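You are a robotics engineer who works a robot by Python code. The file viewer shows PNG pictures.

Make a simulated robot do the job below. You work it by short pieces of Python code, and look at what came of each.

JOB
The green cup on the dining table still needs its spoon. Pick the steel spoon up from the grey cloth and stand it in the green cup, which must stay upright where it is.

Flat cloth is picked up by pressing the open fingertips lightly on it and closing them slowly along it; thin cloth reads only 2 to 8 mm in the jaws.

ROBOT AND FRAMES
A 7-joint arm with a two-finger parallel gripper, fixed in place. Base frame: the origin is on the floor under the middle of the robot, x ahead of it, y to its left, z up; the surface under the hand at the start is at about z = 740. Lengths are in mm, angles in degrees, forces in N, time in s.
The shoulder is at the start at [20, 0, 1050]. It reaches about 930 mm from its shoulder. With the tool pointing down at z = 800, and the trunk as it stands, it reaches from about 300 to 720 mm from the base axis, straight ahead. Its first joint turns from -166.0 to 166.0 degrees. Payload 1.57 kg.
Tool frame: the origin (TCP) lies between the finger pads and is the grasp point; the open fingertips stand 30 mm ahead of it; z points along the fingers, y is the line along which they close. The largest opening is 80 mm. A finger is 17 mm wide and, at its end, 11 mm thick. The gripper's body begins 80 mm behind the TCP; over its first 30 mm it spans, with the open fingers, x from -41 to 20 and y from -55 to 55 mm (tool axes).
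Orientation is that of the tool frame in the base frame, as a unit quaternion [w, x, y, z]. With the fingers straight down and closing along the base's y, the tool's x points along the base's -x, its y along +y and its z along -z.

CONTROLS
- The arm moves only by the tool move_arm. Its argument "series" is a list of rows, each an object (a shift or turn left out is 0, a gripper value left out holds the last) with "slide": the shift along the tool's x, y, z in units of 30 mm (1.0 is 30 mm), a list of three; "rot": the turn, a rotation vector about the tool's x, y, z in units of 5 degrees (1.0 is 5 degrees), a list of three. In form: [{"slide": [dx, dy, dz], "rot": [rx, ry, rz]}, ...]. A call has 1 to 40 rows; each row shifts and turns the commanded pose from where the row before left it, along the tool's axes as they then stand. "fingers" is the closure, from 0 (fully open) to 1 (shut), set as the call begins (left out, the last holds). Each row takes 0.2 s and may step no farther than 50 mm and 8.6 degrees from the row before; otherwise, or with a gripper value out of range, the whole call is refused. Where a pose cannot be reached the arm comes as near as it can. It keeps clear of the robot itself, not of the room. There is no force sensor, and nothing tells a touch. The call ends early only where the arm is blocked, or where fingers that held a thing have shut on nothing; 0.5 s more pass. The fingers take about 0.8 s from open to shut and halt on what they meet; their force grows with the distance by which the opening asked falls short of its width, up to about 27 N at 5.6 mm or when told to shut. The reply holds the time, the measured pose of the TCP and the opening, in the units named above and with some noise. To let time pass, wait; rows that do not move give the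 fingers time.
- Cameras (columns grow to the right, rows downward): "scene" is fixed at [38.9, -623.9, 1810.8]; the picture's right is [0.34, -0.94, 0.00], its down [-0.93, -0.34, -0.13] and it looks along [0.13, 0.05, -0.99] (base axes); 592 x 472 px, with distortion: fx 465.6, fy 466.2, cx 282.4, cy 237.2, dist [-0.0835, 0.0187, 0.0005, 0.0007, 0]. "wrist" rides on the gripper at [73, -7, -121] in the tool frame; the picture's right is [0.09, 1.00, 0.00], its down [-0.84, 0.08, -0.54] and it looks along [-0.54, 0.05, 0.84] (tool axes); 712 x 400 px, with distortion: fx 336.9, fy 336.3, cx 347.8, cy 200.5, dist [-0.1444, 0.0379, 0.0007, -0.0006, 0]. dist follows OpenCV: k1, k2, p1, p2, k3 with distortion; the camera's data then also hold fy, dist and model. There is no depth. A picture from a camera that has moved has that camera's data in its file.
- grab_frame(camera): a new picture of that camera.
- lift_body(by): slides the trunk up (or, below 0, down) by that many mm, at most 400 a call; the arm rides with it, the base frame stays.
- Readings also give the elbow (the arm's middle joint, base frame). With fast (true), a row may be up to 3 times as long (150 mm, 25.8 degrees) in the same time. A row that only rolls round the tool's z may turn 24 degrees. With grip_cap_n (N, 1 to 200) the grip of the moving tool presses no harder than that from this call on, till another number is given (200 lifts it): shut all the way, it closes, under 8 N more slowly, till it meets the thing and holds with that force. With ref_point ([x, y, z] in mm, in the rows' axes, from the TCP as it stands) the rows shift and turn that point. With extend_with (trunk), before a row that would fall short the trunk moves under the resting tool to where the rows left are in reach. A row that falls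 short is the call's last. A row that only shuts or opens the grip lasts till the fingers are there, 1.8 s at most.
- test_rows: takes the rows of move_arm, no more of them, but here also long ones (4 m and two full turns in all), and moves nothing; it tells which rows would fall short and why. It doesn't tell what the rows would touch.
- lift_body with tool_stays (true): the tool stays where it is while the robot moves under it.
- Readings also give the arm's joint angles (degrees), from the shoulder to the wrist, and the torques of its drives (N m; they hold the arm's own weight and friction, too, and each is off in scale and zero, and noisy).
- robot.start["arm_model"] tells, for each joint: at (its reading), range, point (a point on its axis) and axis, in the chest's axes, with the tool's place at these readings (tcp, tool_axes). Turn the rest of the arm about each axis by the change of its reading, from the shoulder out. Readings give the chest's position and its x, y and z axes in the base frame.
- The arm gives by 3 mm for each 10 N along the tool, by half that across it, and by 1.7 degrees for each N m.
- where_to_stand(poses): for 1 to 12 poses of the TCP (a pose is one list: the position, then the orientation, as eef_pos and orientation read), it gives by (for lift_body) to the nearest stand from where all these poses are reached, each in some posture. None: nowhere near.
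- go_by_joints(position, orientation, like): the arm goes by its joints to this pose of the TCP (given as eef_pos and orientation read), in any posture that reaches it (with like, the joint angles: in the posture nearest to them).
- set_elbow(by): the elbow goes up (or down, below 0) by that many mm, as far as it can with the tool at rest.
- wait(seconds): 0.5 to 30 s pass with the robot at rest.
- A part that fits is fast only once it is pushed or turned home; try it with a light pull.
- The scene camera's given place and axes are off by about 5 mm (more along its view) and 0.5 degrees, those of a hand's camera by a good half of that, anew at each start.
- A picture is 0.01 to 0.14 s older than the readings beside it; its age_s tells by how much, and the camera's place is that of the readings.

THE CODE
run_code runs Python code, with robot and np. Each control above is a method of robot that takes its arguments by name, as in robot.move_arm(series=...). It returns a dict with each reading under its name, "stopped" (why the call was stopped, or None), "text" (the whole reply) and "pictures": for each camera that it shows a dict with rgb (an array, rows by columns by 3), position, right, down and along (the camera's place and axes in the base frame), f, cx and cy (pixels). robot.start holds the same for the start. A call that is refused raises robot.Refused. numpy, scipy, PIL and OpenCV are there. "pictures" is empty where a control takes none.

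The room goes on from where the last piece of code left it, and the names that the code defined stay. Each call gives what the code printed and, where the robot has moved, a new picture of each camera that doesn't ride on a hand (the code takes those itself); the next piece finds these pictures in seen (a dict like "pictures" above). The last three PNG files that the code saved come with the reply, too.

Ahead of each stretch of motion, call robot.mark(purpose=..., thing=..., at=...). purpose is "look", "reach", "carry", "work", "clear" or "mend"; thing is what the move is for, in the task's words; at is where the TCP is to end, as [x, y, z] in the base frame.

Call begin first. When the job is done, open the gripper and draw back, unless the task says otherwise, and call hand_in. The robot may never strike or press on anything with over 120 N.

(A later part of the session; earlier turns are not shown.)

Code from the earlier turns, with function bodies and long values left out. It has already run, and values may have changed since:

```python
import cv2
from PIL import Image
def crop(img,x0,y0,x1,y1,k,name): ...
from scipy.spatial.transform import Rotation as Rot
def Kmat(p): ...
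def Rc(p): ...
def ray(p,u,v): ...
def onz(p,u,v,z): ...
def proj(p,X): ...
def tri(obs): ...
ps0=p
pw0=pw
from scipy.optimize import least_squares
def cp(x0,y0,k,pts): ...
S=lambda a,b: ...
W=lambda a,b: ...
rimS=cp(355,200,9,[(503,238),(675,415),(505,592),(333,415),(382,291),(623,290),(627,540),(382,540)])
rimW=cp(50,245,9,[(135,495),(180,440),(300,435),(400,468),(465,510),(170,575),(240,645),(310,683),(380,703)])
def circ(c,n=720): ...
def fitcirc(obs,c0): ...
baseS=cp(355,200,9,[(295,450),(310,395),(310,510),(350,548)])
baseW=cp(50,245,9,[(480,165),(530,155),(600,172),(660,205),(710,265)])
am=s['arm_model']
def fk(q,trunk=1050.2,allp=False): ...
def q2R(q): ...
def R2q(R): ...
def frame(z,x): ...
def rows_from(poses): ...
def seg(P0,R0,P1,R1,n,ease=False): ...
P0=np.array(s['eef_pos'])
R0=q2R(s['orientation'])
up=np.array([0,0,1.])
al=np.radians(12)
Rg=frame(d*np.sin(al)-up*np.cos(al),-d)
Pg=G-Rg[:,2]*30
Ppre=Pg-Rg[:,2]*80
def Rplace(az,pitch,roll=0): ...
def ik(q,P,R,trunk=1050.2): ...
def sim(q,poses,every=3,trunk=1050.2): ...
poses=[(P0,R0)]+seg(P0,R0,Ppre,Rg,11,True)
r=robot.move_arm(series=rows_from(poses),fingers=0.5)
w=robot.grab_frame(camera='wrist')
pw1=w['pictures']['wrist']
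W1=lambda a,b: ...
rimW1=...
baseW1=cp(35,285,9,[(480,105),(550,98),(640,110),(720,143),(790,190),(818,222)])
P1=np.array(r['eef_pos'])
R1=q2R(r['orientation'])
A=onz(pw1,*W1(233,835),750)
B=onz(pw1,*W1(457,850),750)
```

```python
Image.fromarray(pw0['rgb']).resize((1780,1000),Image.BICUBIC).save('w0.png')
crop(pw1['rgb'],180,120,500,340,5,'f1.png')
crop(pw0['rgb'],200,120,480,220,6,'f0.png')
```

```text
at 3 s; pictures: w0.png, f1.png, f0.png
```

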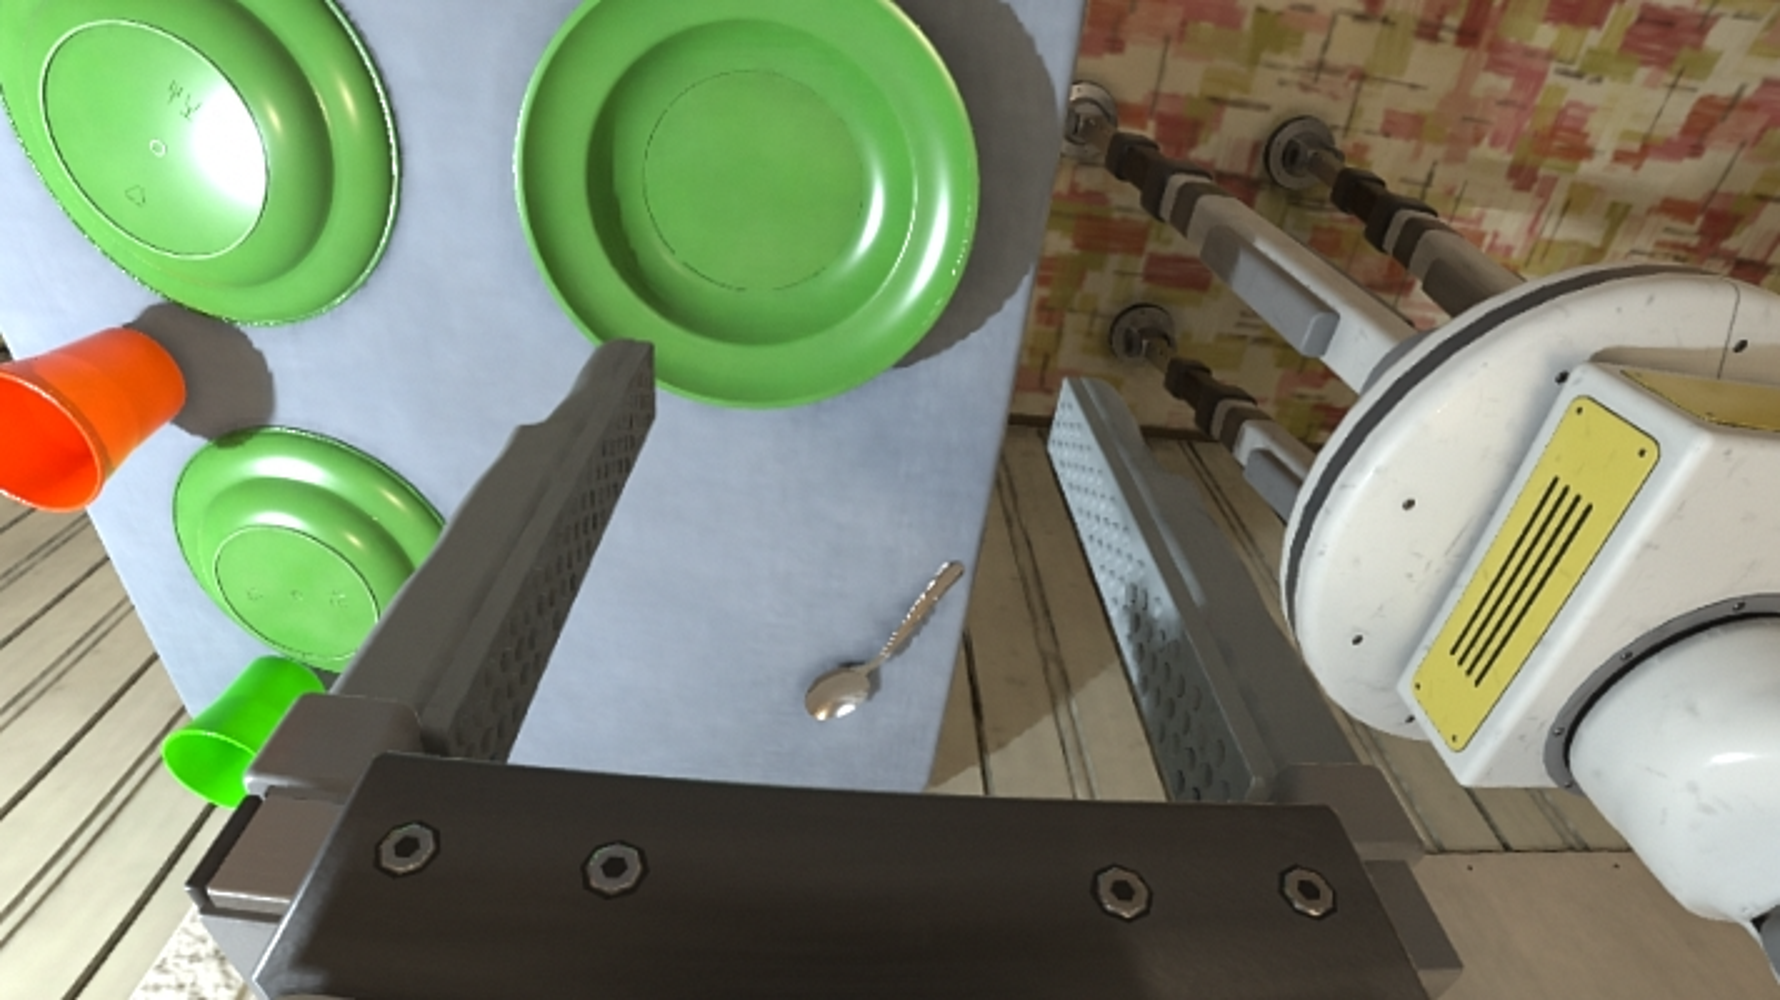

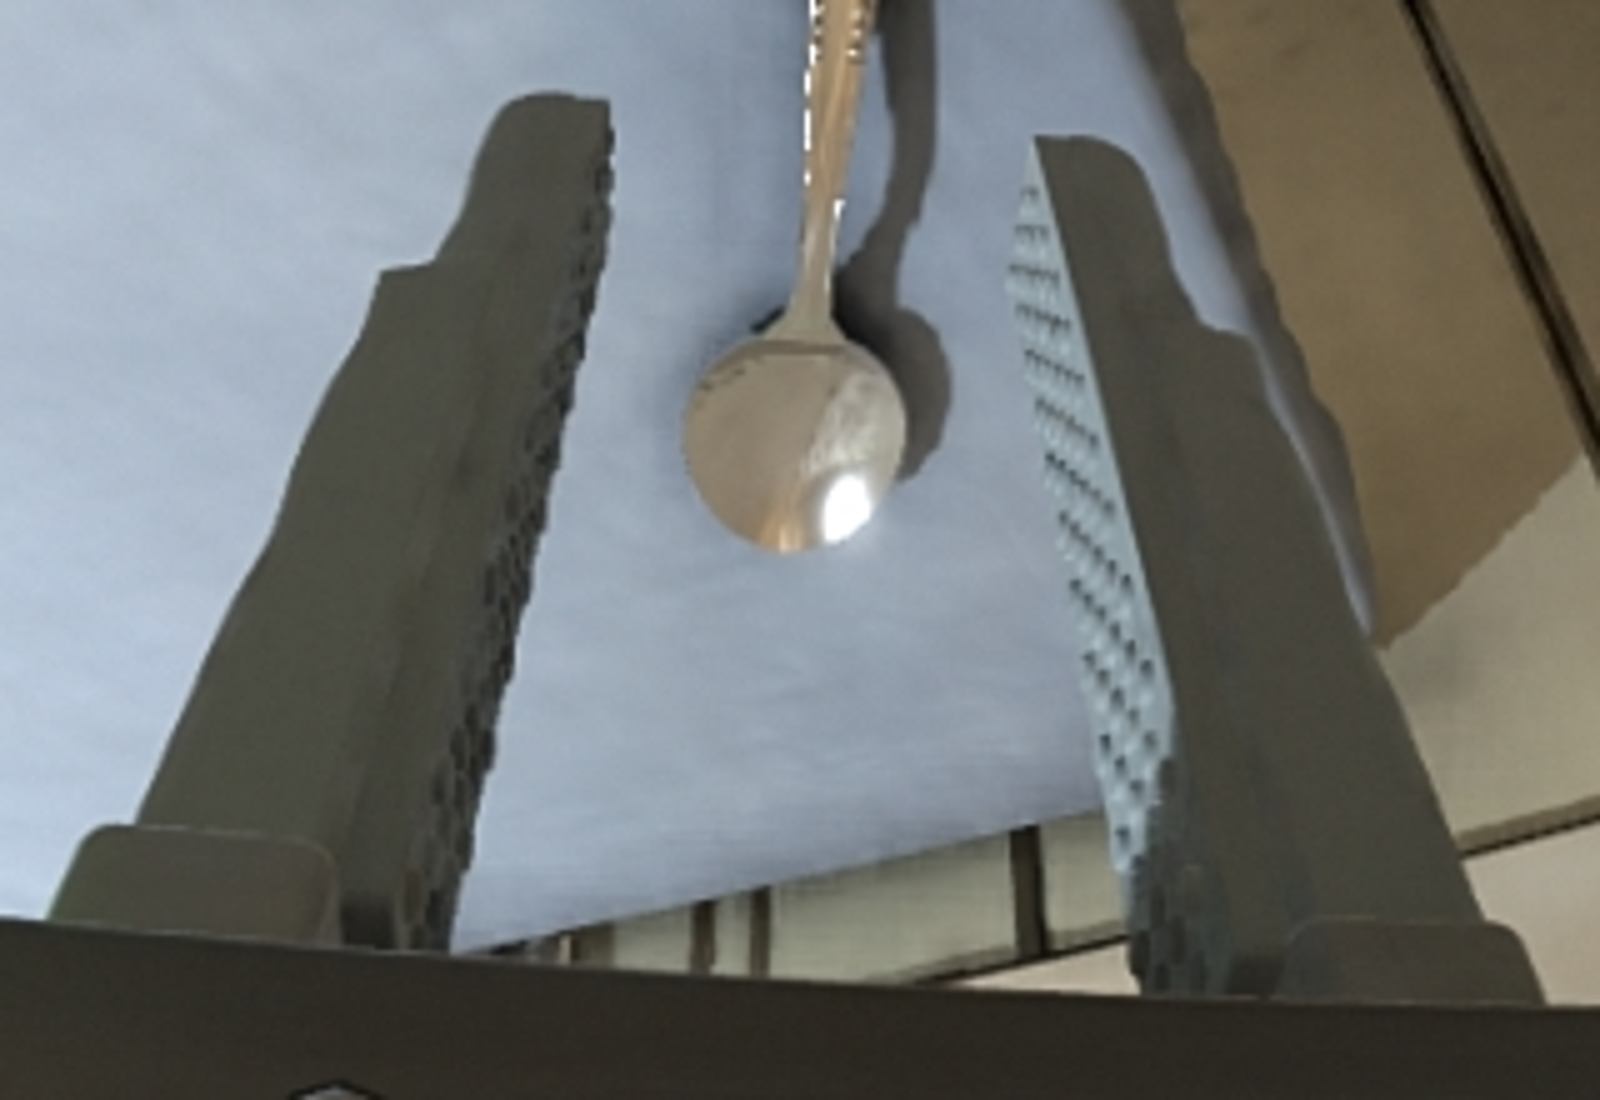

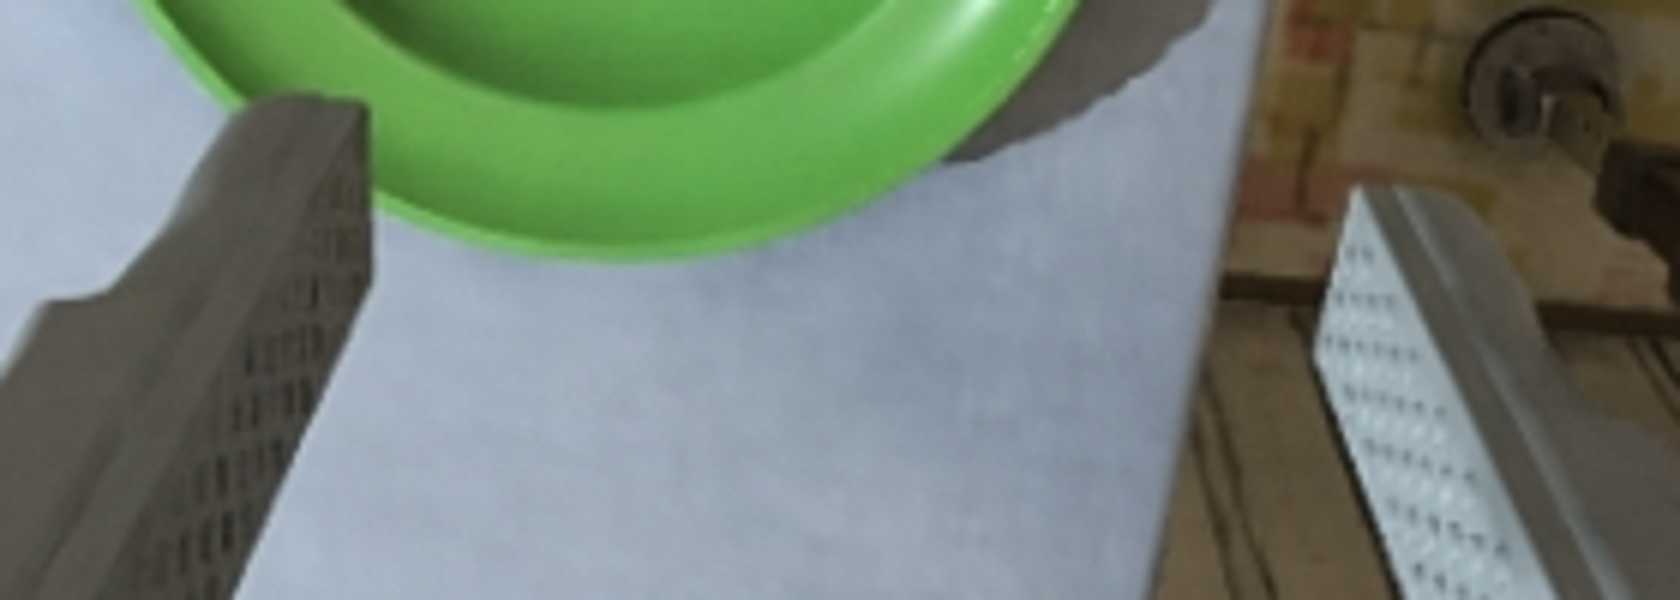

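```python
from scipy.ndimage import map_coordinates, gaussian_filter
def greenness(im):
    f=im.astype(float); return gaussian_filter(f[...,1]-f[...,2],0.6)
def edges(pp,c,skip=None,span=9,n=72):
    g=greenness(pp['rgb']);U=proj(pp,circ(c,n+1))[:-1];U2=proj(pp,circ([c[0],c[1],c[2],c[3]+1],n+1))[:-1]
    out=[];H,Wd=g.shape
    for i,u in enumerate(U):
        t=U[(i+1)%n]-U[i-1];nn=np.array([t[1],-t[0]]);nn/=np.linalg.norm(nn)
        if nn@(U2[i]-u)<0: nn=-nn
        ss=np.arange(-span,span,0.1);pts=u+ss[:,None]*nn
        if pts.min()<1 or pts[:,0].max()>Wd-2 or pts[:,1].max()>H-2: continue
        v=map_coordinates(g,[pts[:,1],pts[:,0]],order=1)
        b=map_coordinates(pp['rgb'][...,2].astype(float),[pts[:,1],pts[:,0]],order=1)
        if v[0]<35 or v[-1]>-5 or b[-1]<130: continue
        k=np.argmin(np.gradient(gaussian_filter(v,5)))
        if k<20 or k>len(ss)-25 or b[k+24]<120: continue
        out.append(tuple(pts[k]))
    return out
h=lambda pts,k:[((a+.5)/k-.5,(b+.5)/k-.5) for a,b in pts]
def c_init(pp,pts,z):
    X=np.array([onz(pp,*u,z) for u in pts]);o=least_squares(lambda c:np.hypot(X[:,0]-c[0],X[:,1]-c[1])-c[2],[*X.mean(0)[:2],90]).x
    return [o[0],o[1],z,o[2]]
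hand={'A':{'s':h([(625,580),(715,490),(804,580),(715,671)],2),'w0':h([(173,500),(280,426),(400,478),(230,615)],2.5),'w1':h([(0,374),(150,420),(275,545),(200,590)],2)},
'B':{'s':h([(539,812),(632,717),(725,812),(632,907)],2),'w0':h([(402,170),(340,0),(270,326),(60,215)],2.5)},
'C':{'s':h([(296,718),(392,622),(488,718),(392,817)],2),'w0':h([(513,160),(980,190),(760,409),(895,0)],2.5)}}
cams={'s':ps0,'w0':pw0,'w1':pw1}
zs={'A':742,'B':742,'C':775}
circs={};c0={}
for k in hand:
    circs[k]={}
    for cn,pts in hand[k].items():
        c=c_init(cams[cn],pts,zs[k]);c0[k]=c;circs[k][cn]=edges(cams[cn],c,span=6)
        print(k,cn,np.array(c),len(circs[k][cn]))
circs['rim']={'s':rimS,'w0':rimW,'w1':rimW1};c0['rim']=[240,-850,828,41]
circs['base']={'s':baseS[:3],'w0':baseW,'w1':baseW1};c0['base']=[240,-850,738,29]
circs['footA']={'s':h([(668,581),(717,531),(767,581),(717,630)],2),'w0':h([(214,565),(265,525),(340,553),(378,612),(335,659),(250,628)],2.5),'w1':h([(10,490),(100,520),(166,577),(120,595),(30,572)],2)};c0['footA']=[*c0['A'][:2],760,55]
points={'handle':{'s':S(148,645),'w0':W(712,135),'w1':W1(428,57)},'tip':{'s':S(695,197),'w0':W(180,690),'w1':W1(335,953)},'neck':{'s':S(495,350),'w0':W(358,525),'w1':W1(358,725)},
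'cA':{'w0':h([(297,594)],2.5)[0],'w1':h([(69,547)],2)[0]},
'screw1':{'w0':h([(1469,868)],2.5)[0],'w1':h([(1064,564)],2)[0]},}
points.pop('screw1')
tool={'w0':(P0,R0),'w1':(P1,R1)}
camT=dict(pw0);camT['position']=R0.T@(pw0['position']-P0)
for k in('right','down','along'):camT[k]=R0.T@pw0[k]
print(camT['position'],R1.T@(pw1['position']-P1))
camT['position']=(camT['position']+R1.T@(pw1['position']-P1))/2
def adj(pp,e):
    R=Rc(pp);o=dict(pp);o['position']=pp['position']+R@e[:3];R2=R@Rot.from_rotvec(np.radians(e[3:])).as_matrix()
    o['right'],o['down'],o['along']=R2.T;return o
F1=lambda a,b:cp(180,120,5,[(a,b)])[0];F0=lambda a,b:cp(200,120,6,[(a,b)])[0]
fing=[(F1(609,100),1,-19.95),(F1(1034,135),1,19.95),(F1(1005,285),-1,19.95),(F0(368,103),1,-40.1),(F0(1355,186),1,40.1),(F0(374,280),-1,-40.1),(F0(1313,355),-1,40.1)]
scr=h([(407,848),(615,869),(1122,893),(1308,891)],2.5)
def nrm(pp,pts): return cv2.undistortPointsIter(np.array(pts,float)[:,None],Kmat(pp),np.array(pp['dist']),None,None,(3,100,1e-9))[:,0]
def runBA():
    ck=list(circs);pk=list(points)
    N={(k,cn):np.c_[nrm(cams[cn],pts),np.ones(len(pts))] for k in ck for cn,pts in circs[k].items() if len(pts)}
    def f(x,show=False):
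        es,ew=x[:6],x[6:12];C={cn:adj(cams[cn],es if cn=='s' else ew) for cn in cams}
        res=[es/[4,4,7,.4,.4,.4],ew/[2,2,3,.25,.25,.25]]
        fx,fz,dy=x[12:15];res.append([(fx-8)/1.5,(fz-30)/0.7,dy/1.0])
        ct=adj(camT,ew)
        rr=np.concatenate([proj(ct,[sx*fx,y+np.sign(y)*dy,fz])[0]-uv for uv,sx,y in fing]);res.append(rr/0.8)
        if show:print('fing',rr)
        sx,sz,y1,y2,sz2=x[15:20];res.append([(sx-20)/3])
        rr=np.concatenate([proj(ct,X)[0]-uv for X,uv in zip([[sx,-y1,sz],[sx,-y2,sz2],[sx,y2,sz2],[sx,y1,sz]],scr)]);res.append(rr/2)
        if show:print('scr',rr)
        i=20
        for k in ck:
            c=x[i:i+4];i+=4
            for cn,pts in circs[k].items():
                if not len(pts):continue
                D=N[k,cn]@Rc(C[cn]).T;o=C[cn]['position'];X=o+D*((c[2]-o[2])/D[:,2])[:,None]
                a=np.arctan2(X[:,1]-c[1],X[:,0]-c[0])
                g=lambda a:proj(C[cn],np.c_[c[0]+c[3]*np.cos(a),c[1]+c[3]*np.sin(a),np.full(len(a),c[2])])
                U=g(a);T=g(a+1e-3)-U;T/=np.linalg.norm(T,axis=1)[:,None];E=np.array(pts)-U
                rr=E[:,0]*T[:,1]-E[:,1]*T[:,0];res.append(rr/0.6/max(1,np.sqrt(len(pts)/12)))
                if show:print(k,cn,c,'rms',round(rr.std(),2),round(rr.mean(),2))
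        for k in pk:
            X=x[i:i+3];i+=3
            rr=np.concatenate([proj(C[cn],X)[0]-uv for cn,uv in points[k].items()]);res.append(rr/0.7)
            if show:print(k,X,rr)
        return np.concatenate(res)
    x0=np.r_[np.zeros(12),8,30,0,20,-88,30,18,-88,np.concatenate([c0[k] for k in ck]),np.concatenate([tri([(cams[cn],*uv) for cn,uv in points[k].items()])[0] for k in pk])]
    o=least_squares(f,x0,loss='soft_l1',f_scale=2);f(o.x,True)
    sd=np.sqrt(np.diag(np.linalg.inv(o.jac.T@o.jac)))
    print(np.round(o.x[:20],2).tolist());print('sd',sd)
    return o.x
xb=runBA()
```

```text
A s [ 119.9 -776.5  742.   103. ] 56
A w0 [ 117.6 -791.3  742.   103.5] 35
A w1 [ 116.5 -780.4  742.   103.7] 27
B s [-155.4 -773.4  742.   103.9] 66
B w0 [-158.4 -789.5  742.   108.2] 35
C s [-146.3 -488.8  775.   105.3] 41
C w0 [-143.8 -503.5  775.   107.1] 32
[  73.3   -7.  -122.2] [  75.5   -7.3 -122.2]
fing [ 0.5  0.  -0.7  0.2  0.2 -0.6 -0.3 -0.3 -0.   0.  -0.2  0.3  0.3  0.5]
scr [ 0.1  0.   0.1  0.2  0.1 -0.2  0.1 -0. ]
A s [ 122.6 -784.3  739.1  104.5] rms 0.25 0.14
A w0 [ 122.6 -784.3  739.1  104.5] rms 0.3 -0.09
A w1 [ 122.6 -784.3  739.1  104.5] rms 0.25 -0.06
B s [-153.  -780.8  740.8  104.5] rms 0.2 0.09
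B w0 [-153.  -780.8  740.8  104.5] rms 0.17 -0.05
C s [-142.7 -497.6  780.4  105. ] rms 0.12 -0.01
C w0 [-142.7 -497.6  780.4  105. ] rms 0.29 0.01
rim s [ 245.8 -850.4  823.    41.4] rms 0.33 -0.27
rim w0 [ 245.8 -850.4  823.    41.4] rms 0.24 0.12
rim w1 [ 245.8 -850.4  823.    41.4] rms 0.43 0.17
base s [ 245.7 -849.5  737.    29.5] rms 0.22 -0.04
base w0 [ 245.7 -849.5  737.    29.5] rms 0.07 0.01
base w1 [ 245.7 -849.5  737.    29.5] rms 0.19 0.0
footA s [ 121.4 -782.9  773.8   54.8] rms 0.14 -0.08
footA w0 [ 121.4 -782.9  773.8   54.8] rms 0.17 0.04
footA w1 [ 121.4 -782.9  773.8   54.8] rms 0.52 0.1
handle [  81.4 -361.5  736.3] [-0.3 -0.2 -0.1 -0.1 -0.   0. ]
tip [ 222.8 -446.6  745.9] [ 0.3  0.   0.3  0.5 -0.1 -0.2]
neck [ 172.  -416.1  747.2] [ 0.2  0.4 -0.   0.3  0.1 -0.1]
cA [ 122.2 -783.9  771.9] [-0.1  0.3 -0.  -0.2]
[0.97, -1.29, 0.64, -0.06, 0.39, -0.23, 1.25, 1.7, 0.2, -0.04, 0.55, 0.03, 8.24, 30.15, 0.66, 19.56, -89.21, 33.05, 18.1, -89.29]
sd [3.5 3.3 2.7 0.2 0.2 0.2 0.4 0.6 1.7 0.1 0.1 0.1 0.2 0.7 0.4 2.2 1.8 1.5
 0.9 1.8 0.8 1.6 1.5 0.3 1.2 1.3 1.9 0.4 1.  0.8 2.  0.5 0.8 1.9 1.4 0.3
 1.1 2.1 1.7 0.9 0.9 1.6 1.5 0.3 1.3 0.7 3.  1.8 1.3 2.3 1.7 1.1 2.5 1.2
 2.2 1.8]
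at 3 s; pictures: none, as the robot has not moved
```

```python
Hh=np.array([81.4,-361.5,0]);Tt=np.array([222.8,-446.6,0]);d=(Tt-Hh)/np.linalg.norm(Tt-Hh)
Rg2=frame(d*np.sin(al)-up*np.cos(al),-d)
G=Hh+d*48+up*739.5;Pg=G-Rg2[:,2]*30
Rcam=Rc(camT);Rn=Rc(pw1)@Rcam.T;Pn=pw1['position']-Rn@np.array([73.3,-7,-121.8]);print('tool from camera',Pn,np.degrees(Rot.from_matrix(Rg.T@Rn).as_rotvec()),np.degrees(Rot.from_matrix(Rg.T@R1).as_rotvec()),'goal',Pg)
robot.mark(purpose='reach',thing='steel spoon',at=[float(v) for v in Pg])
r=robot.move_arm(series=rows_from([(Ppre,Rg)]+[(Ppre+(Pg-Ppre)*t,Rg2) for t in (0.2,0.48,0.72,0.89,0.97,1)]))
print(r['text'])
w=robot.grab_frame(camera='wrist');pw2=w['pictures']['wrist']
Image.fromarray(pw2['rgb']).resize((1424,800),Image.BICUBIC).save('wrist.png')
```

```text
tool from camera [  94.3 -374.2  846.9] [ 0.1 -0.1  0.3] [0.2 0.  0.2] goal [ 117.2 -383.   768.8]
time: 4.2
eef_pos: [115.8, -383.3, 772.0]
orientation: [0.101, 0.266, 0.958, -0.028]
width: 39.9
joint angles: [88.4, 38.3, 8.0, 128.3, 35.6, 7.5, -86.3]
joint torques: [-0.64, -10.91, 1.52, -2.8, 0.04, -0.16, 0.24]
elbow: [30.2, -247.8, 1312.2]
joints allow a turn about the tool's z of: [290.0, -190.0]
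trunk travel left (down, up): [-230.0, 250.0]
chest position: [0.1, 0.2, 1050.3]
chest axes: [[1.0, 0.0, 0.0002], [0.0, 1.0, -0.0003], [-0.0002, 0.0003, 1.0]]
at 4 s; pictures: scene, wrist.png
```

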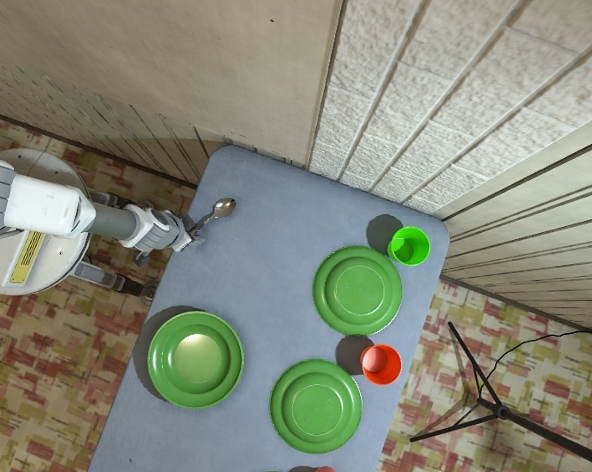

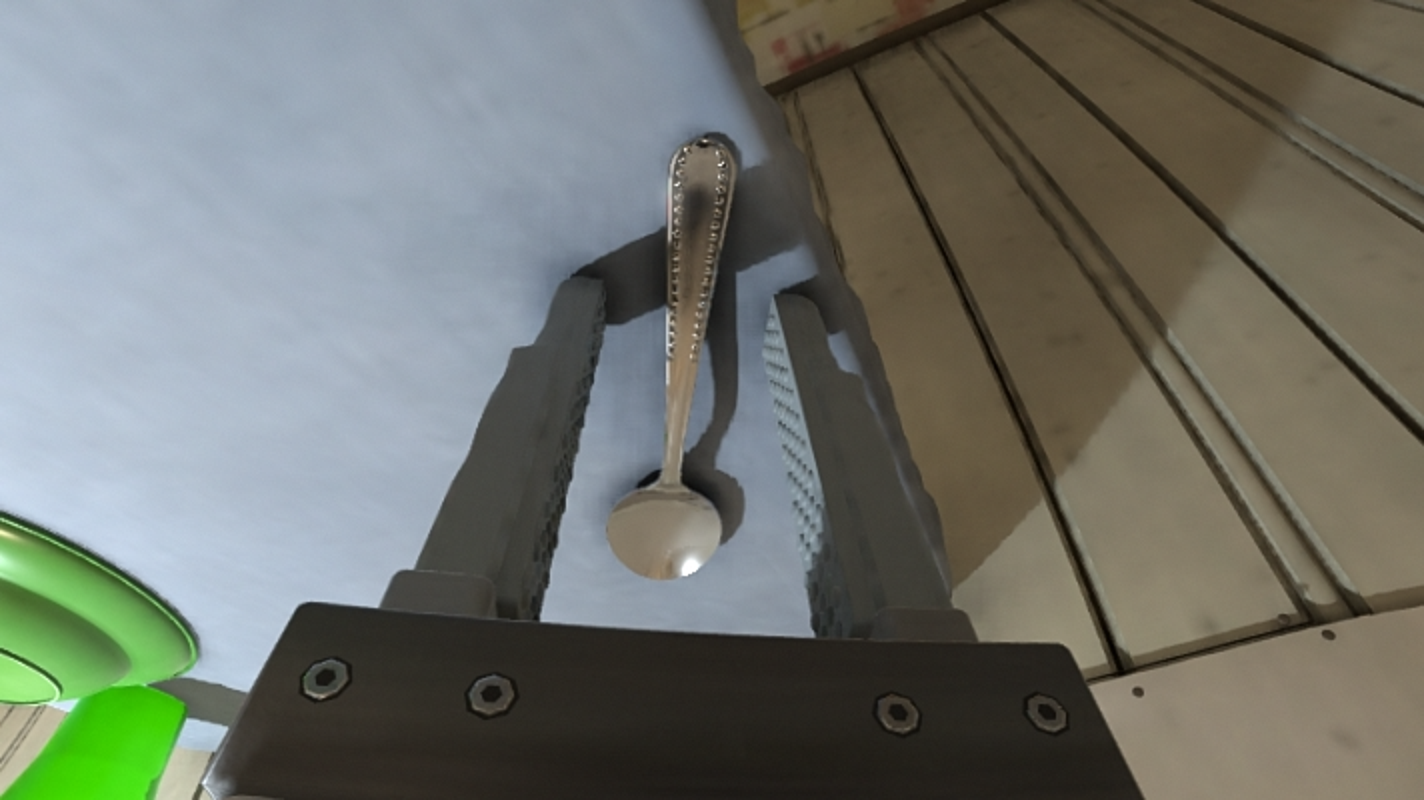

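```python
P2=np.array(r['eef_pos']);R2=q2R(r['orientation'])
Pc=Pg+up*2.8
robot.mark(purpose='reach',thing='steel spoon',at=[float(v) for v in Pc])
r=robot.move_arm(series=rows_from([(Pg,Rg2),(Pc,Rg2),(Pc,Rg2),(Pc,Rg2)]),fingers=1.0)
print(r['text'])
w=robot.grab_frame(camera='wrist');pw3=w['pictures']['wrist'];print(pw2['position'],pw3['position'])
Image.fromarray(pw3['rgb']).resize((1424,800),Image.BICUBIC).save('wrist.png')
crop(pw2['rgb'],260,55,430,305,4,'sp2.png')
```

```text
time: 4.9
eef_pos: [115.3, -381.6, 772.4]
orientation: [0.101, 0.267, 0.958, -0.028]
width: 9.6
joint angles: [88.0, 38.1, 7.8, 128.3, 35.6, 7.7, -86.1]
joint torques: [1.12, -13.74, 1.46, -1.92, 0.06, -0.11, 0.04]
elbow: [33.7, -247.7, 1312.4]
joints allow a turn about the tool's z of: [290.0, -190.0]
trunk travel left (down, up): [-230.0, 250.0]
chest position: [0.3, 0.0, 1050.1]
chest axes: [[1.0, 0.0, 0.0], [0.0, 1.0, 0.0], [0.0, 0.0, 1.0]]
[  28.4 -337.1  875.4] [  29.1 -338.9  876.3]
at 5 s; pictures: scene, wrist.png, sp2.png
```

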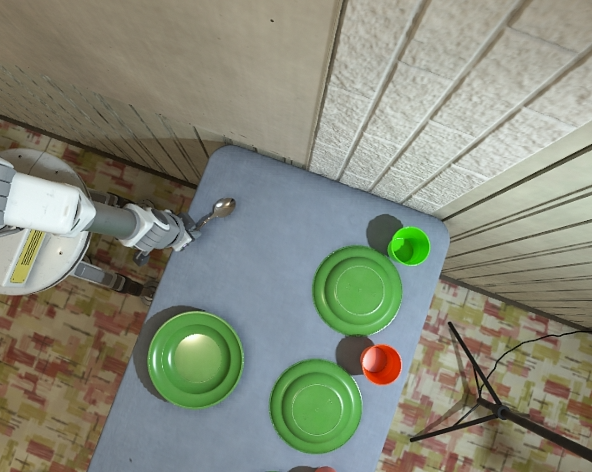

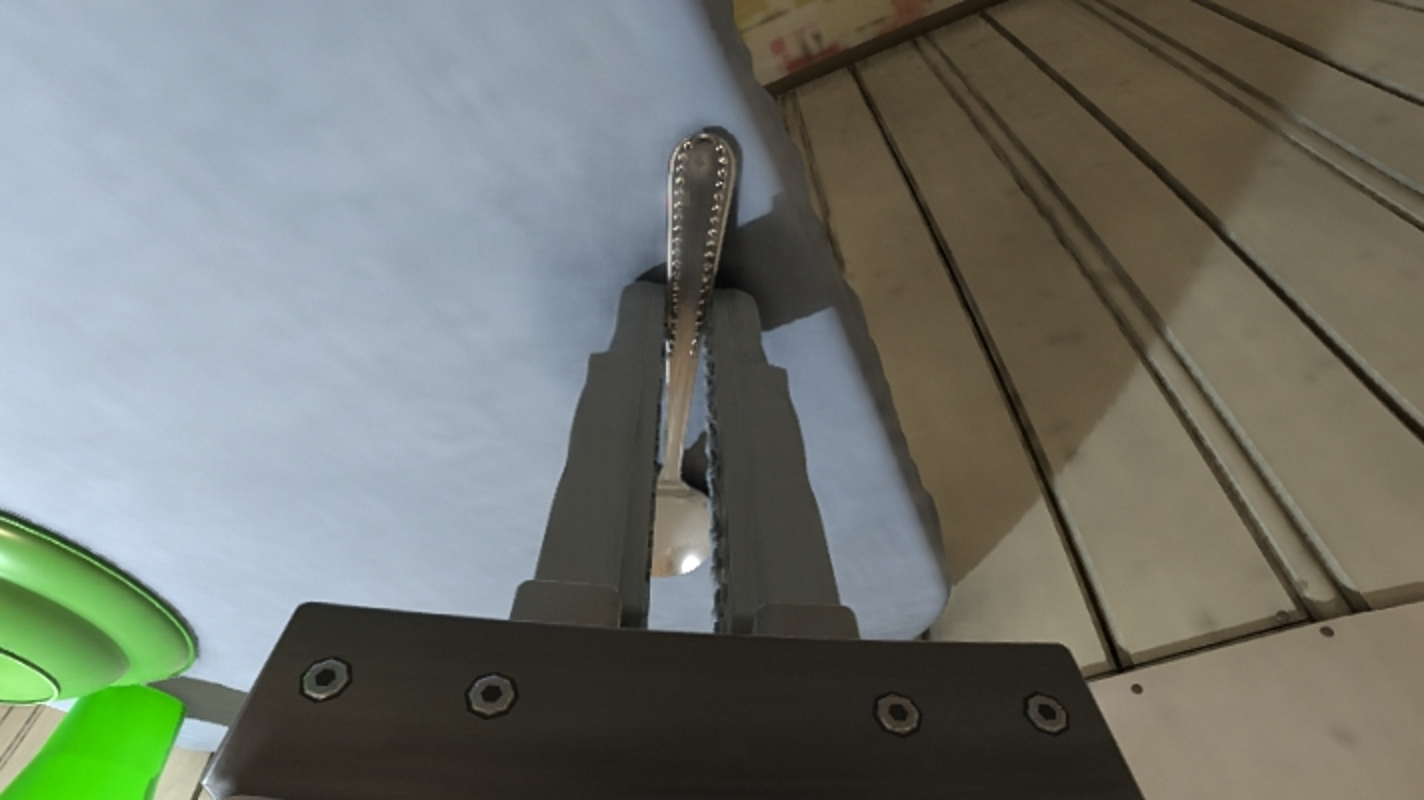

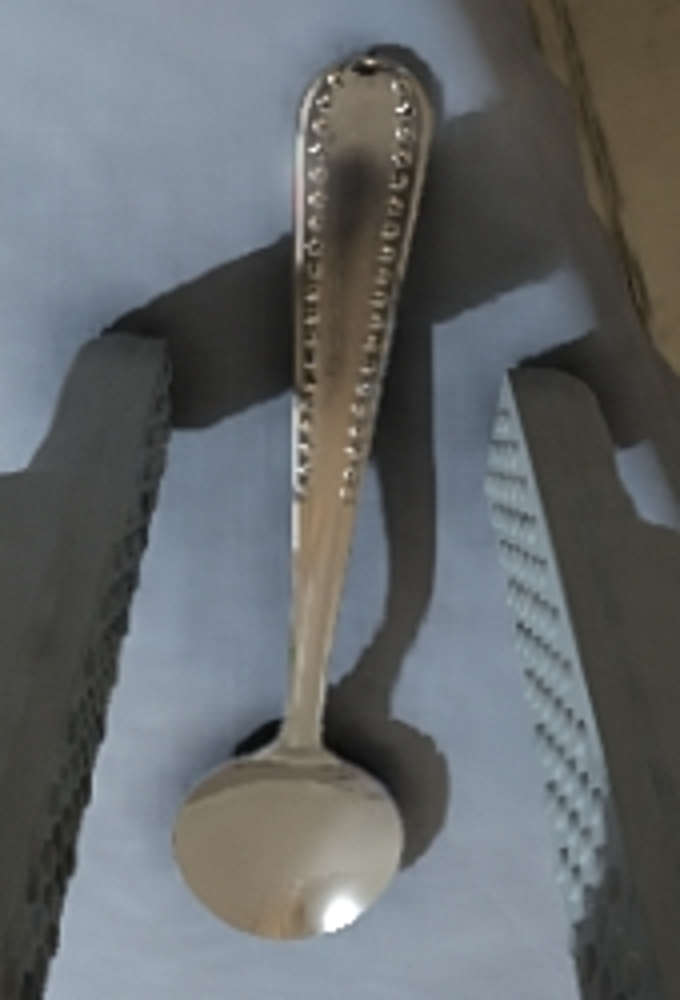

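```python
W2=lambda a,b: cp(260,55,4,[(a,b)])[0]
cams['w2']=pw2
points['handle']['w2']=W2(368,57);points['tip']['w2']=W2(278,940);points['neck']['w2']=W2(302,742)
circs['A']['w2']=edges(adj(pw2,xb[6:12]),xb[20:24],span=6)
xb=runBA()
es,ew=xb[:6],xb[6:12];ct=adj(camT,ew)
def wcam(P,R,rgb=None):
    o=dict(ct);o['position']=P+R@ct['position']
    for k in('right','down','along'):o[k]=R@ct[k]
    o['rgb']=rgb;return o
Pc_=np.array([116.8,-383,772.2]);c3=wcam(Pc_,Rg2)
He=onz(c3,*h([(705,133)],2)[0],742.5);Ti=onz(c3,*h([(660,576)],2)[0],749)
print(He,Ti,np.linalg.norm(He-Ti),Rg2.T@(He-Pc_),Rg2.T@(Ti-Pc_))
```

```text
fing [ 0.6 -0.1 -0.8  0.3  0.  -0.6 -0.4 -0.5  0.   0.2 -0.4  0.   0.2  0.6]
scr [ 0.2  0.1  0.5  0.2  0.6 -0.2  0.2 -0.1]
A s [ 123.7 -779.8  742.   104.2] rms 0.22 0.28
A w0 [ 123.7 -779.8  742.   104.2] rms 0.24 -0.04
A w1 [ 123.7 -779.8  742.   104.2] rms 0.49 -0.15
A w2 [ 123.7 -779.8  742.   104.2] rms 0.43 -0.04
B s [-150.5 -778.   742.   103.9] rms 0.2 0.05
B w0 [-150.5 -778.   742.   103.9] rms 0.17 -0.03
C s [-141.4 -496.4  782.3  104.4] rms 0.13 -0.02
C w0 [-141.4 -496.4  782.3  104.4] rms 0.3 0.02
rim s [ 246.6 -846.   824.8   41.3] rms 0.31 -0.24
rim w0 [ 246.6 -846.   824.8   41.3] rms 0.24 0.03
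rim w1 [ 246.6 -846.   824.8   41.3] rms 0.49 0.17
base s [ 246.5 -844.8  739.6   29.4] rms 0.21 -0.09
base w0 [ 246.5 -844.8  739.6   29.4] rms 0.12 0.05
base w1 [ 246.5 -844.8  739.6   29.4] rms 0.21 -0.02
footA s [ 122.7 -779.4  775.4   54.6] rms 0.16 -0.05
footA w0 [ 122.7 -779.4  775.4   54.6] rms 0.21 0.04
footA w1 [ 122.7 -779.4  775.4   54.6] rms 0.44 0.05
handle [  80.9 -361.3  743.1] [-0.1 -0.1 -0.5  1.1  0.1  2.1 -0.1 -1.5]
tip [ 220.8 -444.4  750.1] [ 0.2  0.5  0.3  0.3  0.1  0.5 -0.1 -0.4]
neck [ 171.2 -414.4  749.7] [ 0.4  0.6 -0.1 -0.3  0.9 -0.1 -0.4  0.2]
cA [ 123.9 -781.   773.2] [-0.1  0.3 -0.  -0.2]
[0.22, -0.86, 3.72, 0.05, 0.28, -0.45, 0.64, 0.69, 0.97, -0.36, 0.78, -0.09, 8.2, 30.07, 0.49, 17.77, -87.07, 34.31, 18.79, -87.15]
sd [3.4 3.2 2.6 0.2 0.2 0.2 0.3 0.5 1.7 0.1 0.1 0.1 0.2 0.7 0.4 2.2 1.8 1.5
 0.8 1.8 0.7 1.2 1.4 0.3 1.  1.1 1.9 0.4 1.  0.7 2.  0.5 0.8 1.5 1.4 0.3
 1.1 1.8 1.6 1.  0.8 1.3 1.5 0.3 1.4 0.7 2.9 1.6 1.1 1.8 1.5 0.9 1.9 1.1
 2.  1.8]
[  81.2 -362.   742.5] [ 220.7 -444.4  749. ] 162.20796556916923 [46.7 -0.3 20.4] [-113.2    1.    47.8]
at 5 s; pictures: none, as the robot has not moved
```

```python
cup=np.array([246.5,-846.,740.5])
dd=Ti-He;dd[2]=0;L=np.linalg.norm(dd);dd/=L;ss_=np.cross(up,dd);O=np.array([He[0],He[1],740.5])
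pts=[]
for t in np.arange(0,108,1.5):
    z=np.interp(t,[0,48,78,90,107],[1.5,8.5,12.5,11.5,8]);hw=np.interp(t,[0,8,40,60,85,107],[3,7,5.3,4.3,2.9,3.5])
    for a in(-1,0,1):
        for b in(-1.3,1.3): pts.append(O+dd*t+ss_*hw*a+up*(z+b))
nh=len(pts)
for rr in np.linspace(0.1,1,8):
    for a in np.linspace(0,2*np.pi,48,endpoint=False):
        pts.append(O+dd*(134.5+27.7*rr*np.cos(a))+ss_*19.4*rr*np.sin(a)+up*8.5*rr**2)
spT=(np.array(pts)-Pc_)@Rg2
def fingers(w):
    o=[]
    for z in np.arange(-80,30.1,2.5):
        th=np.interp(z,[-80,5,8,30],[17,16,11,11])
        for x in(-8.5,0,8.5):
            for sg in(-1,1):
                for y in np.linspace(w/2,w/2+th,4): o.append([x,sg*y,z])
    return np.array(o)
zz=np.linspace(0,85,171);prof=np.c_[np.interp(zz,[0,76,85],[28.7,37.3,40.5]),zz]
def wall(X):
    Q=np.c_[np.hypot(*(X-cup)[:,:2].T),X[:,2]-cup[2]]
    D=np.linalg.norm(Q[:,None]-prof[None],axis=2);k=D.argmin(1);dist=D.min(1)
    sg=np.where((Q[:,1]<85)&(Q[:,0]>prof[k,0]),-1,1);return (dist*sg).min()-0.8
def clear(P,R,w=9.6):
    X=P+spT@R.T
    return dict(bowl=round(wall(X[nh:]),1),handle=round(wall(X[:nh]),1),bottom=round(X[:,2].min()-cup[2],1),fing=round(wall(P+fingers(w)@R.T),1))
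ax=Rg2.T@(He-Ti);ax/=np.linalg.norm(ax)
def place(az,pitch,roll,bot=4.5,cb=3.5):
    R=Rplace(az,pitch,roll);a=R@ax;hd=np.r_[a[:2],0];hd/=np.linalg.norm(hd)
    X=spT@R.T;tipT=R@(Rg2.T@(Ti-Pc_))
    P=cup-tipT;P[2]=cup[2]+bot-X[:,2].min()
    while wall((P+X)[nh:])>cb and np.linalg.norm((P+tipT-cup)[:2])<30: P=P-hd*0.5
    return P,R,np.degrees(np.arccos(a[2])),P+tipT-cup
qg=np.array(r['joint angles'])
for az,pitch,roll in [(-75,25,0),(-75,25,20),(-75,25,25),(-75,25,30),(-75,28,25),(-75,30,22),(-75,20,28),(-75,12,28),(-75,12,32)]:
    P,R,lean,tp=place(az,pitch,roll)
    wr=P-R[:,2]*225
    print(az,pitch,roll,P,'lean',round(lean),'tip',tp,clear(P,R),'open',clear(P,R,25)['fing'],clear(P,R,40)['fing'],'reach',round(np.linalg.norm(wr-[20,0,1050])))
```

```text
-75 25 0 [ 241.9 -827.6  867.9] lean 15 tip [-6.8 22.5  4.6] {'bowl': np.float64(3.1), 'handle': np.float64(22.0), 'bottom': np.float64(4.5), 'fing': np.float64(31.6)} open 26.6 23.0 reach 659
-75 25 20 [ 210.5 -857.5  862.7] lean 24 tip [0.  0.  5.3] {'bowl': np.float64(2.1), 'handle': np.float64(4.2), 'bottom': np.float64(4.5), 'fing': np.float64(16.1)} open 17.1 20.0 reach 681
-75 25 25 [ 201.2 -858.4  859.7] lean 28 tip [0.  0.  5.7] {'bowl': np.float64(-0.4), 'handle': np.float64(-2.0), 'bottom': np.float64(4.5), 'fing': np.float64(16.6)} open 18.6 21.6 reach 680
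-75 25 30 [ 192.2 -858.8  856.1] lean 32 tip [0.  0.  6.1] {'bowl': np.float64(-3.0), 'handle': np.float64(-10.2), 'bottom': np.float64(4.5), 'fing': np.float64(17.2)} open 17.6 -40.3 reach 680
-75 28 25 [ 202.8 -864.1  859.5] lean 29 tip [0.  0.  5.6] {'bowl': np.float64(-0.7), 'handle': np.float64(-4.2), 'bottom': np.float64(4.5), 'fing': np.float64(16.5)} open 17.5 19.8 reach 690
-75 30 22 [ 209.4 -867.6  861. ] lean 29 tip [0.  0.  5.4] {'bowl': np.float64(0.5), 'handle': np.float64(-1.8), 'bottom': np.float64(4.5), 'fing': np.float64(16.2)} open 17.4 19.4 reach 698
-75 20 28 [ 193.3 -849.3  857.2] lean 28 tip [0. 0. 6.] {'bowl': np.float64(-1.7), 'handle': np.float64(-4.6), 'bottom': np.float64(4.5), 'fing': np.float64(16.9)} open 19.1 22.9 reach 666
-75 12 28 [ 189.3 -834.6  854.8] lean 27 tip [0.  0.  6.1] {'bowl': np.float64(-1.8), 'handle': np.float64(-4.3), 'bottom': np.float64(4.5), 'fing': np.float64(17.3)} open 20.5 25.4 reach 649
-75 12 32 [ 182.5 -835.6  851.5] lean 31 tip [0.  0.  6.6] {'bowl': np.float64(-3.9), 'handle': np.float64(-11.2), 'bottom': np.float64(4.5), 'fing': np.float64(17.4)} open 18.7 -50.5 reach 650
at 5 s; pictures: none, as the robot has not moved
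```

```python
from scipy.optimize import minimize
tipT=Rg2.T@(Ti-Pc_)
def place(az,pitch,roll,bot=4.5):
    R=Rplace(az,pitch,roll);X=spT@R.T;P=cup-R@tipT;P[2]=cup[2]+bot-X[:,2].min()
    o=minimize(lambda e:-wall(P+[e[0],e[1],0]+X),[2,2],method='Nelder-Mead',options=dict(xatol=.1,fatol=.02,initial_simplex=[[0,0],[8,0],[0,8]]))
    P=P+[*o.x,0];return P,R,np.degrees(np.arccos((R@ax)[2])),P+R@tipT-cup
for az,pitch,roll in [(-75,28,0),(-75,28,15),(-75,28,20),(-75,28,24),(-75,25,20),(-75,25,25),(-75,30,18),(-75,20,25),(-75,12,28)]:
    P,R,lean,tp=place(az,pitch,roll)
    wr=P-R[:,2]*225
    print(az,pitch,roll,P,'lean',round(lean),'tip',tp,{k:float(v) for k,v in clear(P,R).items()},'open',clear(P,R,30)['fing'],'reach',round(np.linalg.norm(wr-[20,0,1050])))
q=np.array(am['at'],float)
for j4 in(2,15,25,35,45):
    q[3]=j4;print(j4,np.linalg.norm(fk(q,allp=True)[2][5]-[20,0,1050]))
```

```text
-75 28 0 [ 248.4 -850.   867.5] lean 18 tip [-1.9  6.3  4.6] {'bowl': 11.7, 'handle': 23.3, 'bottom': 4.5, 'fing': 21.5} open 19.8 reach 686
-75 28 15 [ 225.9 -854.7  864.7] lean 23 tip [4.4 7.6 5. ] {'bowl': 11.1, 'handle': 15.1, 'bottom': 4.5, 'fing': 13.6} open 13.4 reach 685
-75 28 20 [ 218.6 -855.5  862.4] lean 26 tip [6.5 7.9 5.2] {'bowl': 10.7, 'handle': 10.7, 'bottom': 4.5, 'fing': 11.9} open 11.9 reach 685
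-75 28 24 [ 211.9 -850.7  860.2] lean 29 tip [ 7.3 13.3  5.5] {'bowl': 8.9, 'handle': 8.9, 'bottom': 4.5, 'fing': 9.7} open 10.1 reach 679
-75 25 20 [ 217.4 -851.1  862.7] lean 24 tip [6.9 6.4 5.3] {'bowl': 10.7, 'handle': 12.4, 'bottom': 4.5, 'fing': 12.6} open 12.6 reach 676
-75 25 25 [ 209.6 -847.   859.7] lean 28 tip [ 8.4 11.4  5.7] {'bowl': 9.0, 'handle': 9.0, 'bottom': 4.5, 'fing': 10.2} open 10.5 reach 671
-75 30 18 [ 222.2 -858.   863. ] lean 26 tip [5.3 9.  5.1] {'bowl': 10.8, 'handle': 11.2, 'bottom': 4.5, 'fing': 11.8} open 11.7 reach 691
-75 20 25 [ 207.6 -841.   859.4] lean 26 tip [9.  7.8 5.7] {'bowl': 9.8, 'handle': 9.8, 'bottom': 4.5, 'fing': 11.4} open 11.5 reach 660
-75 12 28 [ 202.7 -832.5  854.8] lean 27 tip [13.4  2.1  6.1] {'bowl': 7.9, 'handle': 7.9, 'bottom': 4.5, 'fing': 10.5} open 10.8 reach 650
2 701.3227733254677
15 703.1662366226115
25 698.4347811049039
35 688.3922745146486
45 673.1153454770513
at 5 s; pictures: none, as the robot has not moved
```

```python
Pp,Rp,lean,tp=place(-75,25,27);print(Pp,lean,tp,clear(Pp,Rp))
Pa=cup+[3,6,85+24]-Rp@tipT;print(Pa)
def bez(C,t): return (1-t)**3*C[0]+3*t*(1-t)**2*C[1]+3*t*t*(1-t)*C[2]+t**3*C[3]
Cb=[Pc,Pc+up*170,Pa+np.array([-35,170,25.]),Pa]
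rv=Rot.from_matrix(Rg2.T@Rp).as_rotvec();print(np.degrees(np.linalg.norm(rv)))
n=26;carry=[]
for i in range(1,n+1):
    t=i/n;tt=0.35*t+0.65*(3*t*t-2*t**3);u=np.clip((t-0.1)/0.9,0,1);u=0.3*u+0.7*(3*u*u-2*u**3)
    carry.append((bez(Cb,tt),Rg2@Rot.from_rotvec(rv*u).as_matrix()))
rows=rows_from([(Pc,Rg2)]+carry)
for (P,R),rw in zip(carry,rows):
    X=P+spT@R.T;print(P,'tip',P+R@tipT,'minz',round(X[:,2].min()),'maxx',round(X[:,0].max()),round(np.linalg.norm(rw['slide'])*30),round(np.linalg.norm(rw['rot'])*5,1))
desc=seg(Pa,Rp,Pp,Rp,8)
sim(qg,carry+desc)
print([min(clear(*x).values()) for x in desc])
print(robot.test_rows(series=rows_from([(Pc,Rg2)]+carry+desc))['text'])
```

```text
[ 207.9 -846.8  858.3] 29.4714257141209 [10.3 11.8  5.8] {'bowl': np.float64(7.7), 'handle': np.float64(7.7), 'bottom': np.float64(4.5), 'fing': np.float64(9.3)}
[ 200.6 -852.6  961.5]
122.81849242128656
[ 117.2 -383.3  779.8] tip [ 221.1 -444.6  756.6] minz 748 maxx 223 8 0.0
[ 117.4 -384.3  790.4] tip [ 221.3 -445.7  767.2] minz 759 maxx 223 11 0.0
[ 117.8 -386.6  802.9] tip [ 222.1 -447.2  779.5] minz 771 maxx 224 13 0.7
[ 118.4 -390.8  816.9] tip [ 224.  -448.8  792.6] minz 784 maxx 226 15 2.4
[ 119.5 -397.3  831.8] tip [ 226.7 -451.7  806.3] minz 798 maxx 228 16 3.2
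[ 121.  -406.5  847.2] tip [ 229.9 -456.5  820. ] minz 812 maxx 231 18 4.0
[ 123.  -418.8  862.8] tip [ 233.6 -463.6  833.2] minz 826 maxx 234 20 4.6
[ 125.6 -434.1  878. ] tip [ 237.5 -473.2  845.5] minz 839 maxx 238 22 5.2
[ 128.6 -452.7  892.6] tip [ 241.5 -485.5  856.6] minz 850 maxx 242 24 5.7
[ 132.3 -474.3  906.3] tip [ 245.4 -500.5  866. ] minz 860 maxx 246 26 6.2
[ 136.3 -498.7  918.8] tip [ 249.  -518.1  873.7] minz 869 maxx 249 28 6.5
[ 140.9 -525.4  930. ] tip [ 252.2 -538.3  879.5] minz 875 maxx 252 29 6.8
[ 145.8 -554.1  939.7] tip [ 254.8 -560.7  883.4] minz 879 maxx 255 31 7.0
[ 150.9 -584.   947.9] tip [ 256.8 -584.9  885.5] minz 881 maxx 258 31 7.1
[ 156.3 -614.7  954.6] tip [ 258.1 -610.5  886. ] minz 882 maxx 259 32 7.1
[ 161.7 -645.4  959.8] tip [ 258.7 -637.   884.9] minz 881 maxx 261 32 7.0
[ 167.  -675.7  963.6] tip [ 258.7 -663.9  882.7] minz 879 maxx 262 31 6.9
[ 172.3 -704.7  966.1] tip [ 258.2 -690.6  879.4] minz 876 maxx 262 30 6.7
[ 177.3 -732.2  967.5] tip [ 257.3 -716.5  875.6] minz 872 maxx 262 28 6.4
[ 182.  -757.6  968. ] tip [ 256.1 -741.2  871.3] minz 869 maxx 262 26 6.0
[ 186.4 -780.6  967.6] tip [ 254.7 -764.1  866.8] minz 864 maxx 261 23 5.5
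[ 190.3 -800.9  966.7] tip [ 253.3 -784.8  862.5] minz 860 maxx 261 21 5.0
[ 193.7 -818.3  965.5] tip [ 252.  -803.1  858.4] minz 857 maxx 261 18 4.4
[ 196.6 -832.8  964.1] tip [ 250.9 -818.5  854.8] minz 853 maxx 260 15 3.7
[ 198.9 -844.2  962.7] tip [ 250.  -830.9  851.7] minz 850 maxx 260 12 2.9
[ 200.6 -852.6  961.5] tip [ 249.5 -840.   849.5] minz 848 maxx 260 9 2.0
0 [ 117.2 -383.3  779.8] [ 86.8  36.7   6.6 128.3  35.4   9.2 -85.5] elb [  37.4 -241.9 1318.5] wr [  77.1 -359.2  999.9] 0.0
3 [ 118.4 -390.8  816.9] [ 80.2  30.7   0.1 128.2  32.2  14.4 -82.4] elb [  56.3 -210.2 1342.2] wr [  83.  -362.1 1037.2] 0.0
6 [ 123.  -418.8  862.8] [ 68.3  25.5 -10.3 125.5  22.2  17.4 -78.4] elb [  82.8 -174.5 1360.7] wr [ 103.7 -370.9 1081.8] 0.0
9 [ 132.3 -474.3  906.3] [ 58.2  24.9 -19.2 118.6   9.9  18.  -77.5] elb [ 105.9 -159.8 1363. ] wr [ 130.4 -395.8 1117.2] 0.0
12 [ 145.8 -554.1  939.7] [ 54.8  29.4 -22.9 108.4   0.1  14.9 -83.1] elb [ 126.8 -174.6 1348.3] wr [ 153.6 -438.2 1132.4] 0.0
15 [ 161.7 -645.4  959.8] [ 58.1  37.1 -21.4  95.8  -7.6   8.8 -92.8] elb [ 137.8 -212.5 1318. ] wr [ 165.9 -493.8 1126. ] 0.0
18 [ 177.3 -732.2  967.5] [  65.1   46.2  -16.1   81.3  -15.6    2.4 -103.2] elb [ 130.5 -260.4 1275.5] wr [ 165.8 -554.3 1104.8] 0.0
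21 [ 190.3 -800.9  966.7] [  73.6   55.6   -7.    65.8  -25.    -1.  -113.1] elb [ 105.4 -304.5 1225.7] wr [ 157.8 -609.  1079.7] 0.0
24 [ 198.9 -844.2  962.7] [  81.6   64.3    6.9   51.4  -35.7    0.4 -122.8] elb [  73.7 -334.9 1175.5] wr [ 149.5 -647.7 1060.5] 0.0
27 [ 202.4 -851.2  935.7] [  81.5   68.5    7.    48.1  -36.8   -1.4 -123.8] elb [  75.2 -343.  1150.8] wr [ 149.7 -654.2 1030.8] 0.0
30 [ 205.2 -849.   897. ] [  78.8   71.8    0.8   47.7  -33.3   -5.3 -122. ] elb [  88.8 -345.9 1130.1] wr [ 152.4 -652.   992.1] 0.0
33 [ 207.9 -846.8  858.3] [  76.7   75.9   -4.    46.2  -29.5   -8.3 -121.3] elb [ 100.  -348.4 1104.7] wr [ 155.1 -649.9  953.4] 0.0
[np.float64(27.9), np.float64(21.2), np.float64(16.8), np.float64(13.6), np.float64(12.6), np.float64(12.1), np.float64(10.2), np.float64(4.5)]
every row is in reach
at 5 s; pictures: scene
```

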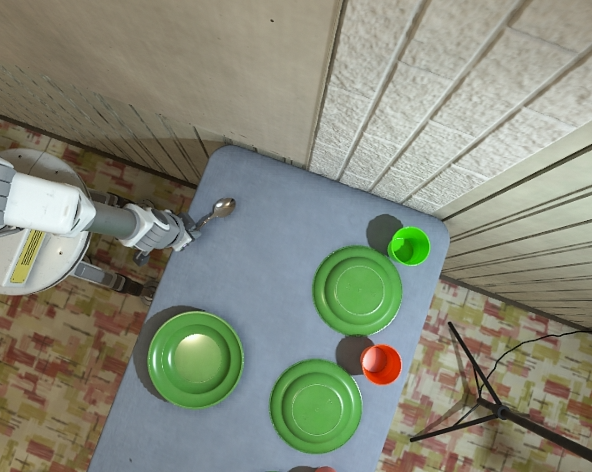

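```python
robot.mark(purpose='carry',thing='steel spoon to the green cup',at=[float(v) for v in Pp])
r=robot.move_arm(series=rows)
print(r['text'])
w=robot.grab_frame(camera='wrist');pw4=w['pictures']['wrist']
ps4=robot.grab_frame(camera='scene')['pictures']['scene']
def overlay(cam,rgb,box,k,name,P,R):
    x0,y0,x1,y1=box
    im=np.array(Image.fromarray(rgb[y0:y1,x0:x1]).resize(((x1-x0)*k,(y1-y0)*k),Image.BICUBIC))
    for X,col in [(circ([cup[0],cup[1],825,41.3],40),(255,0,0)),(circ([cup[0],cup[1],740.5,29.4],30),(0,0,255)),((P+spT@R.T)[-48::2],(255,0,255)),((P+spT@R.T)[2:nh:24],(255,255,0))]:
        for u in proj(cam,X): cv2.circle(im,(int((u[0]-x0+.5)*k),int((u[1]-y0+.5)*k)),2,col,-1)
    Image.fromarray(im).save(name)
overlay(wcam(Pa,Rp),pw4['rgb'],(0,0,712,400),2,'wrist.png',Pa,Rp)
overlay(adj(ps4,es),ps4['rgb'],(350,205,460,305),9,'sc.png',Pa,Rp)
```

```text
time: 10.6
eef_pos: [201.3, -853.2, 962.0]
orientation: [-0.217, -0.532, 0.656, -0.49]
width: 9.6
joint angles: [84.1, 67.0, 13.3, 47.2, -44.9, 2.5, -120.8]
joint torques: [0.6, -22.88, 1.81, -7.21, 0.09, -0.8, 0.08]
elbow: [61.2, -344.3, 1156.8]
joints allow a turn about the tool's z of: [360.0, -80.0]
trunk travel left (down, up): [-230.0, 250.0]
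chest position: [0.3, 0.0, 1050.2]
chest axes: [[1.0, 0.0, 0.0], [0.0, 1.0, 0.0], [0.0, 0.0, 1.0]]
at 11 s; pictures: scene, wrist.png, sc.png
```

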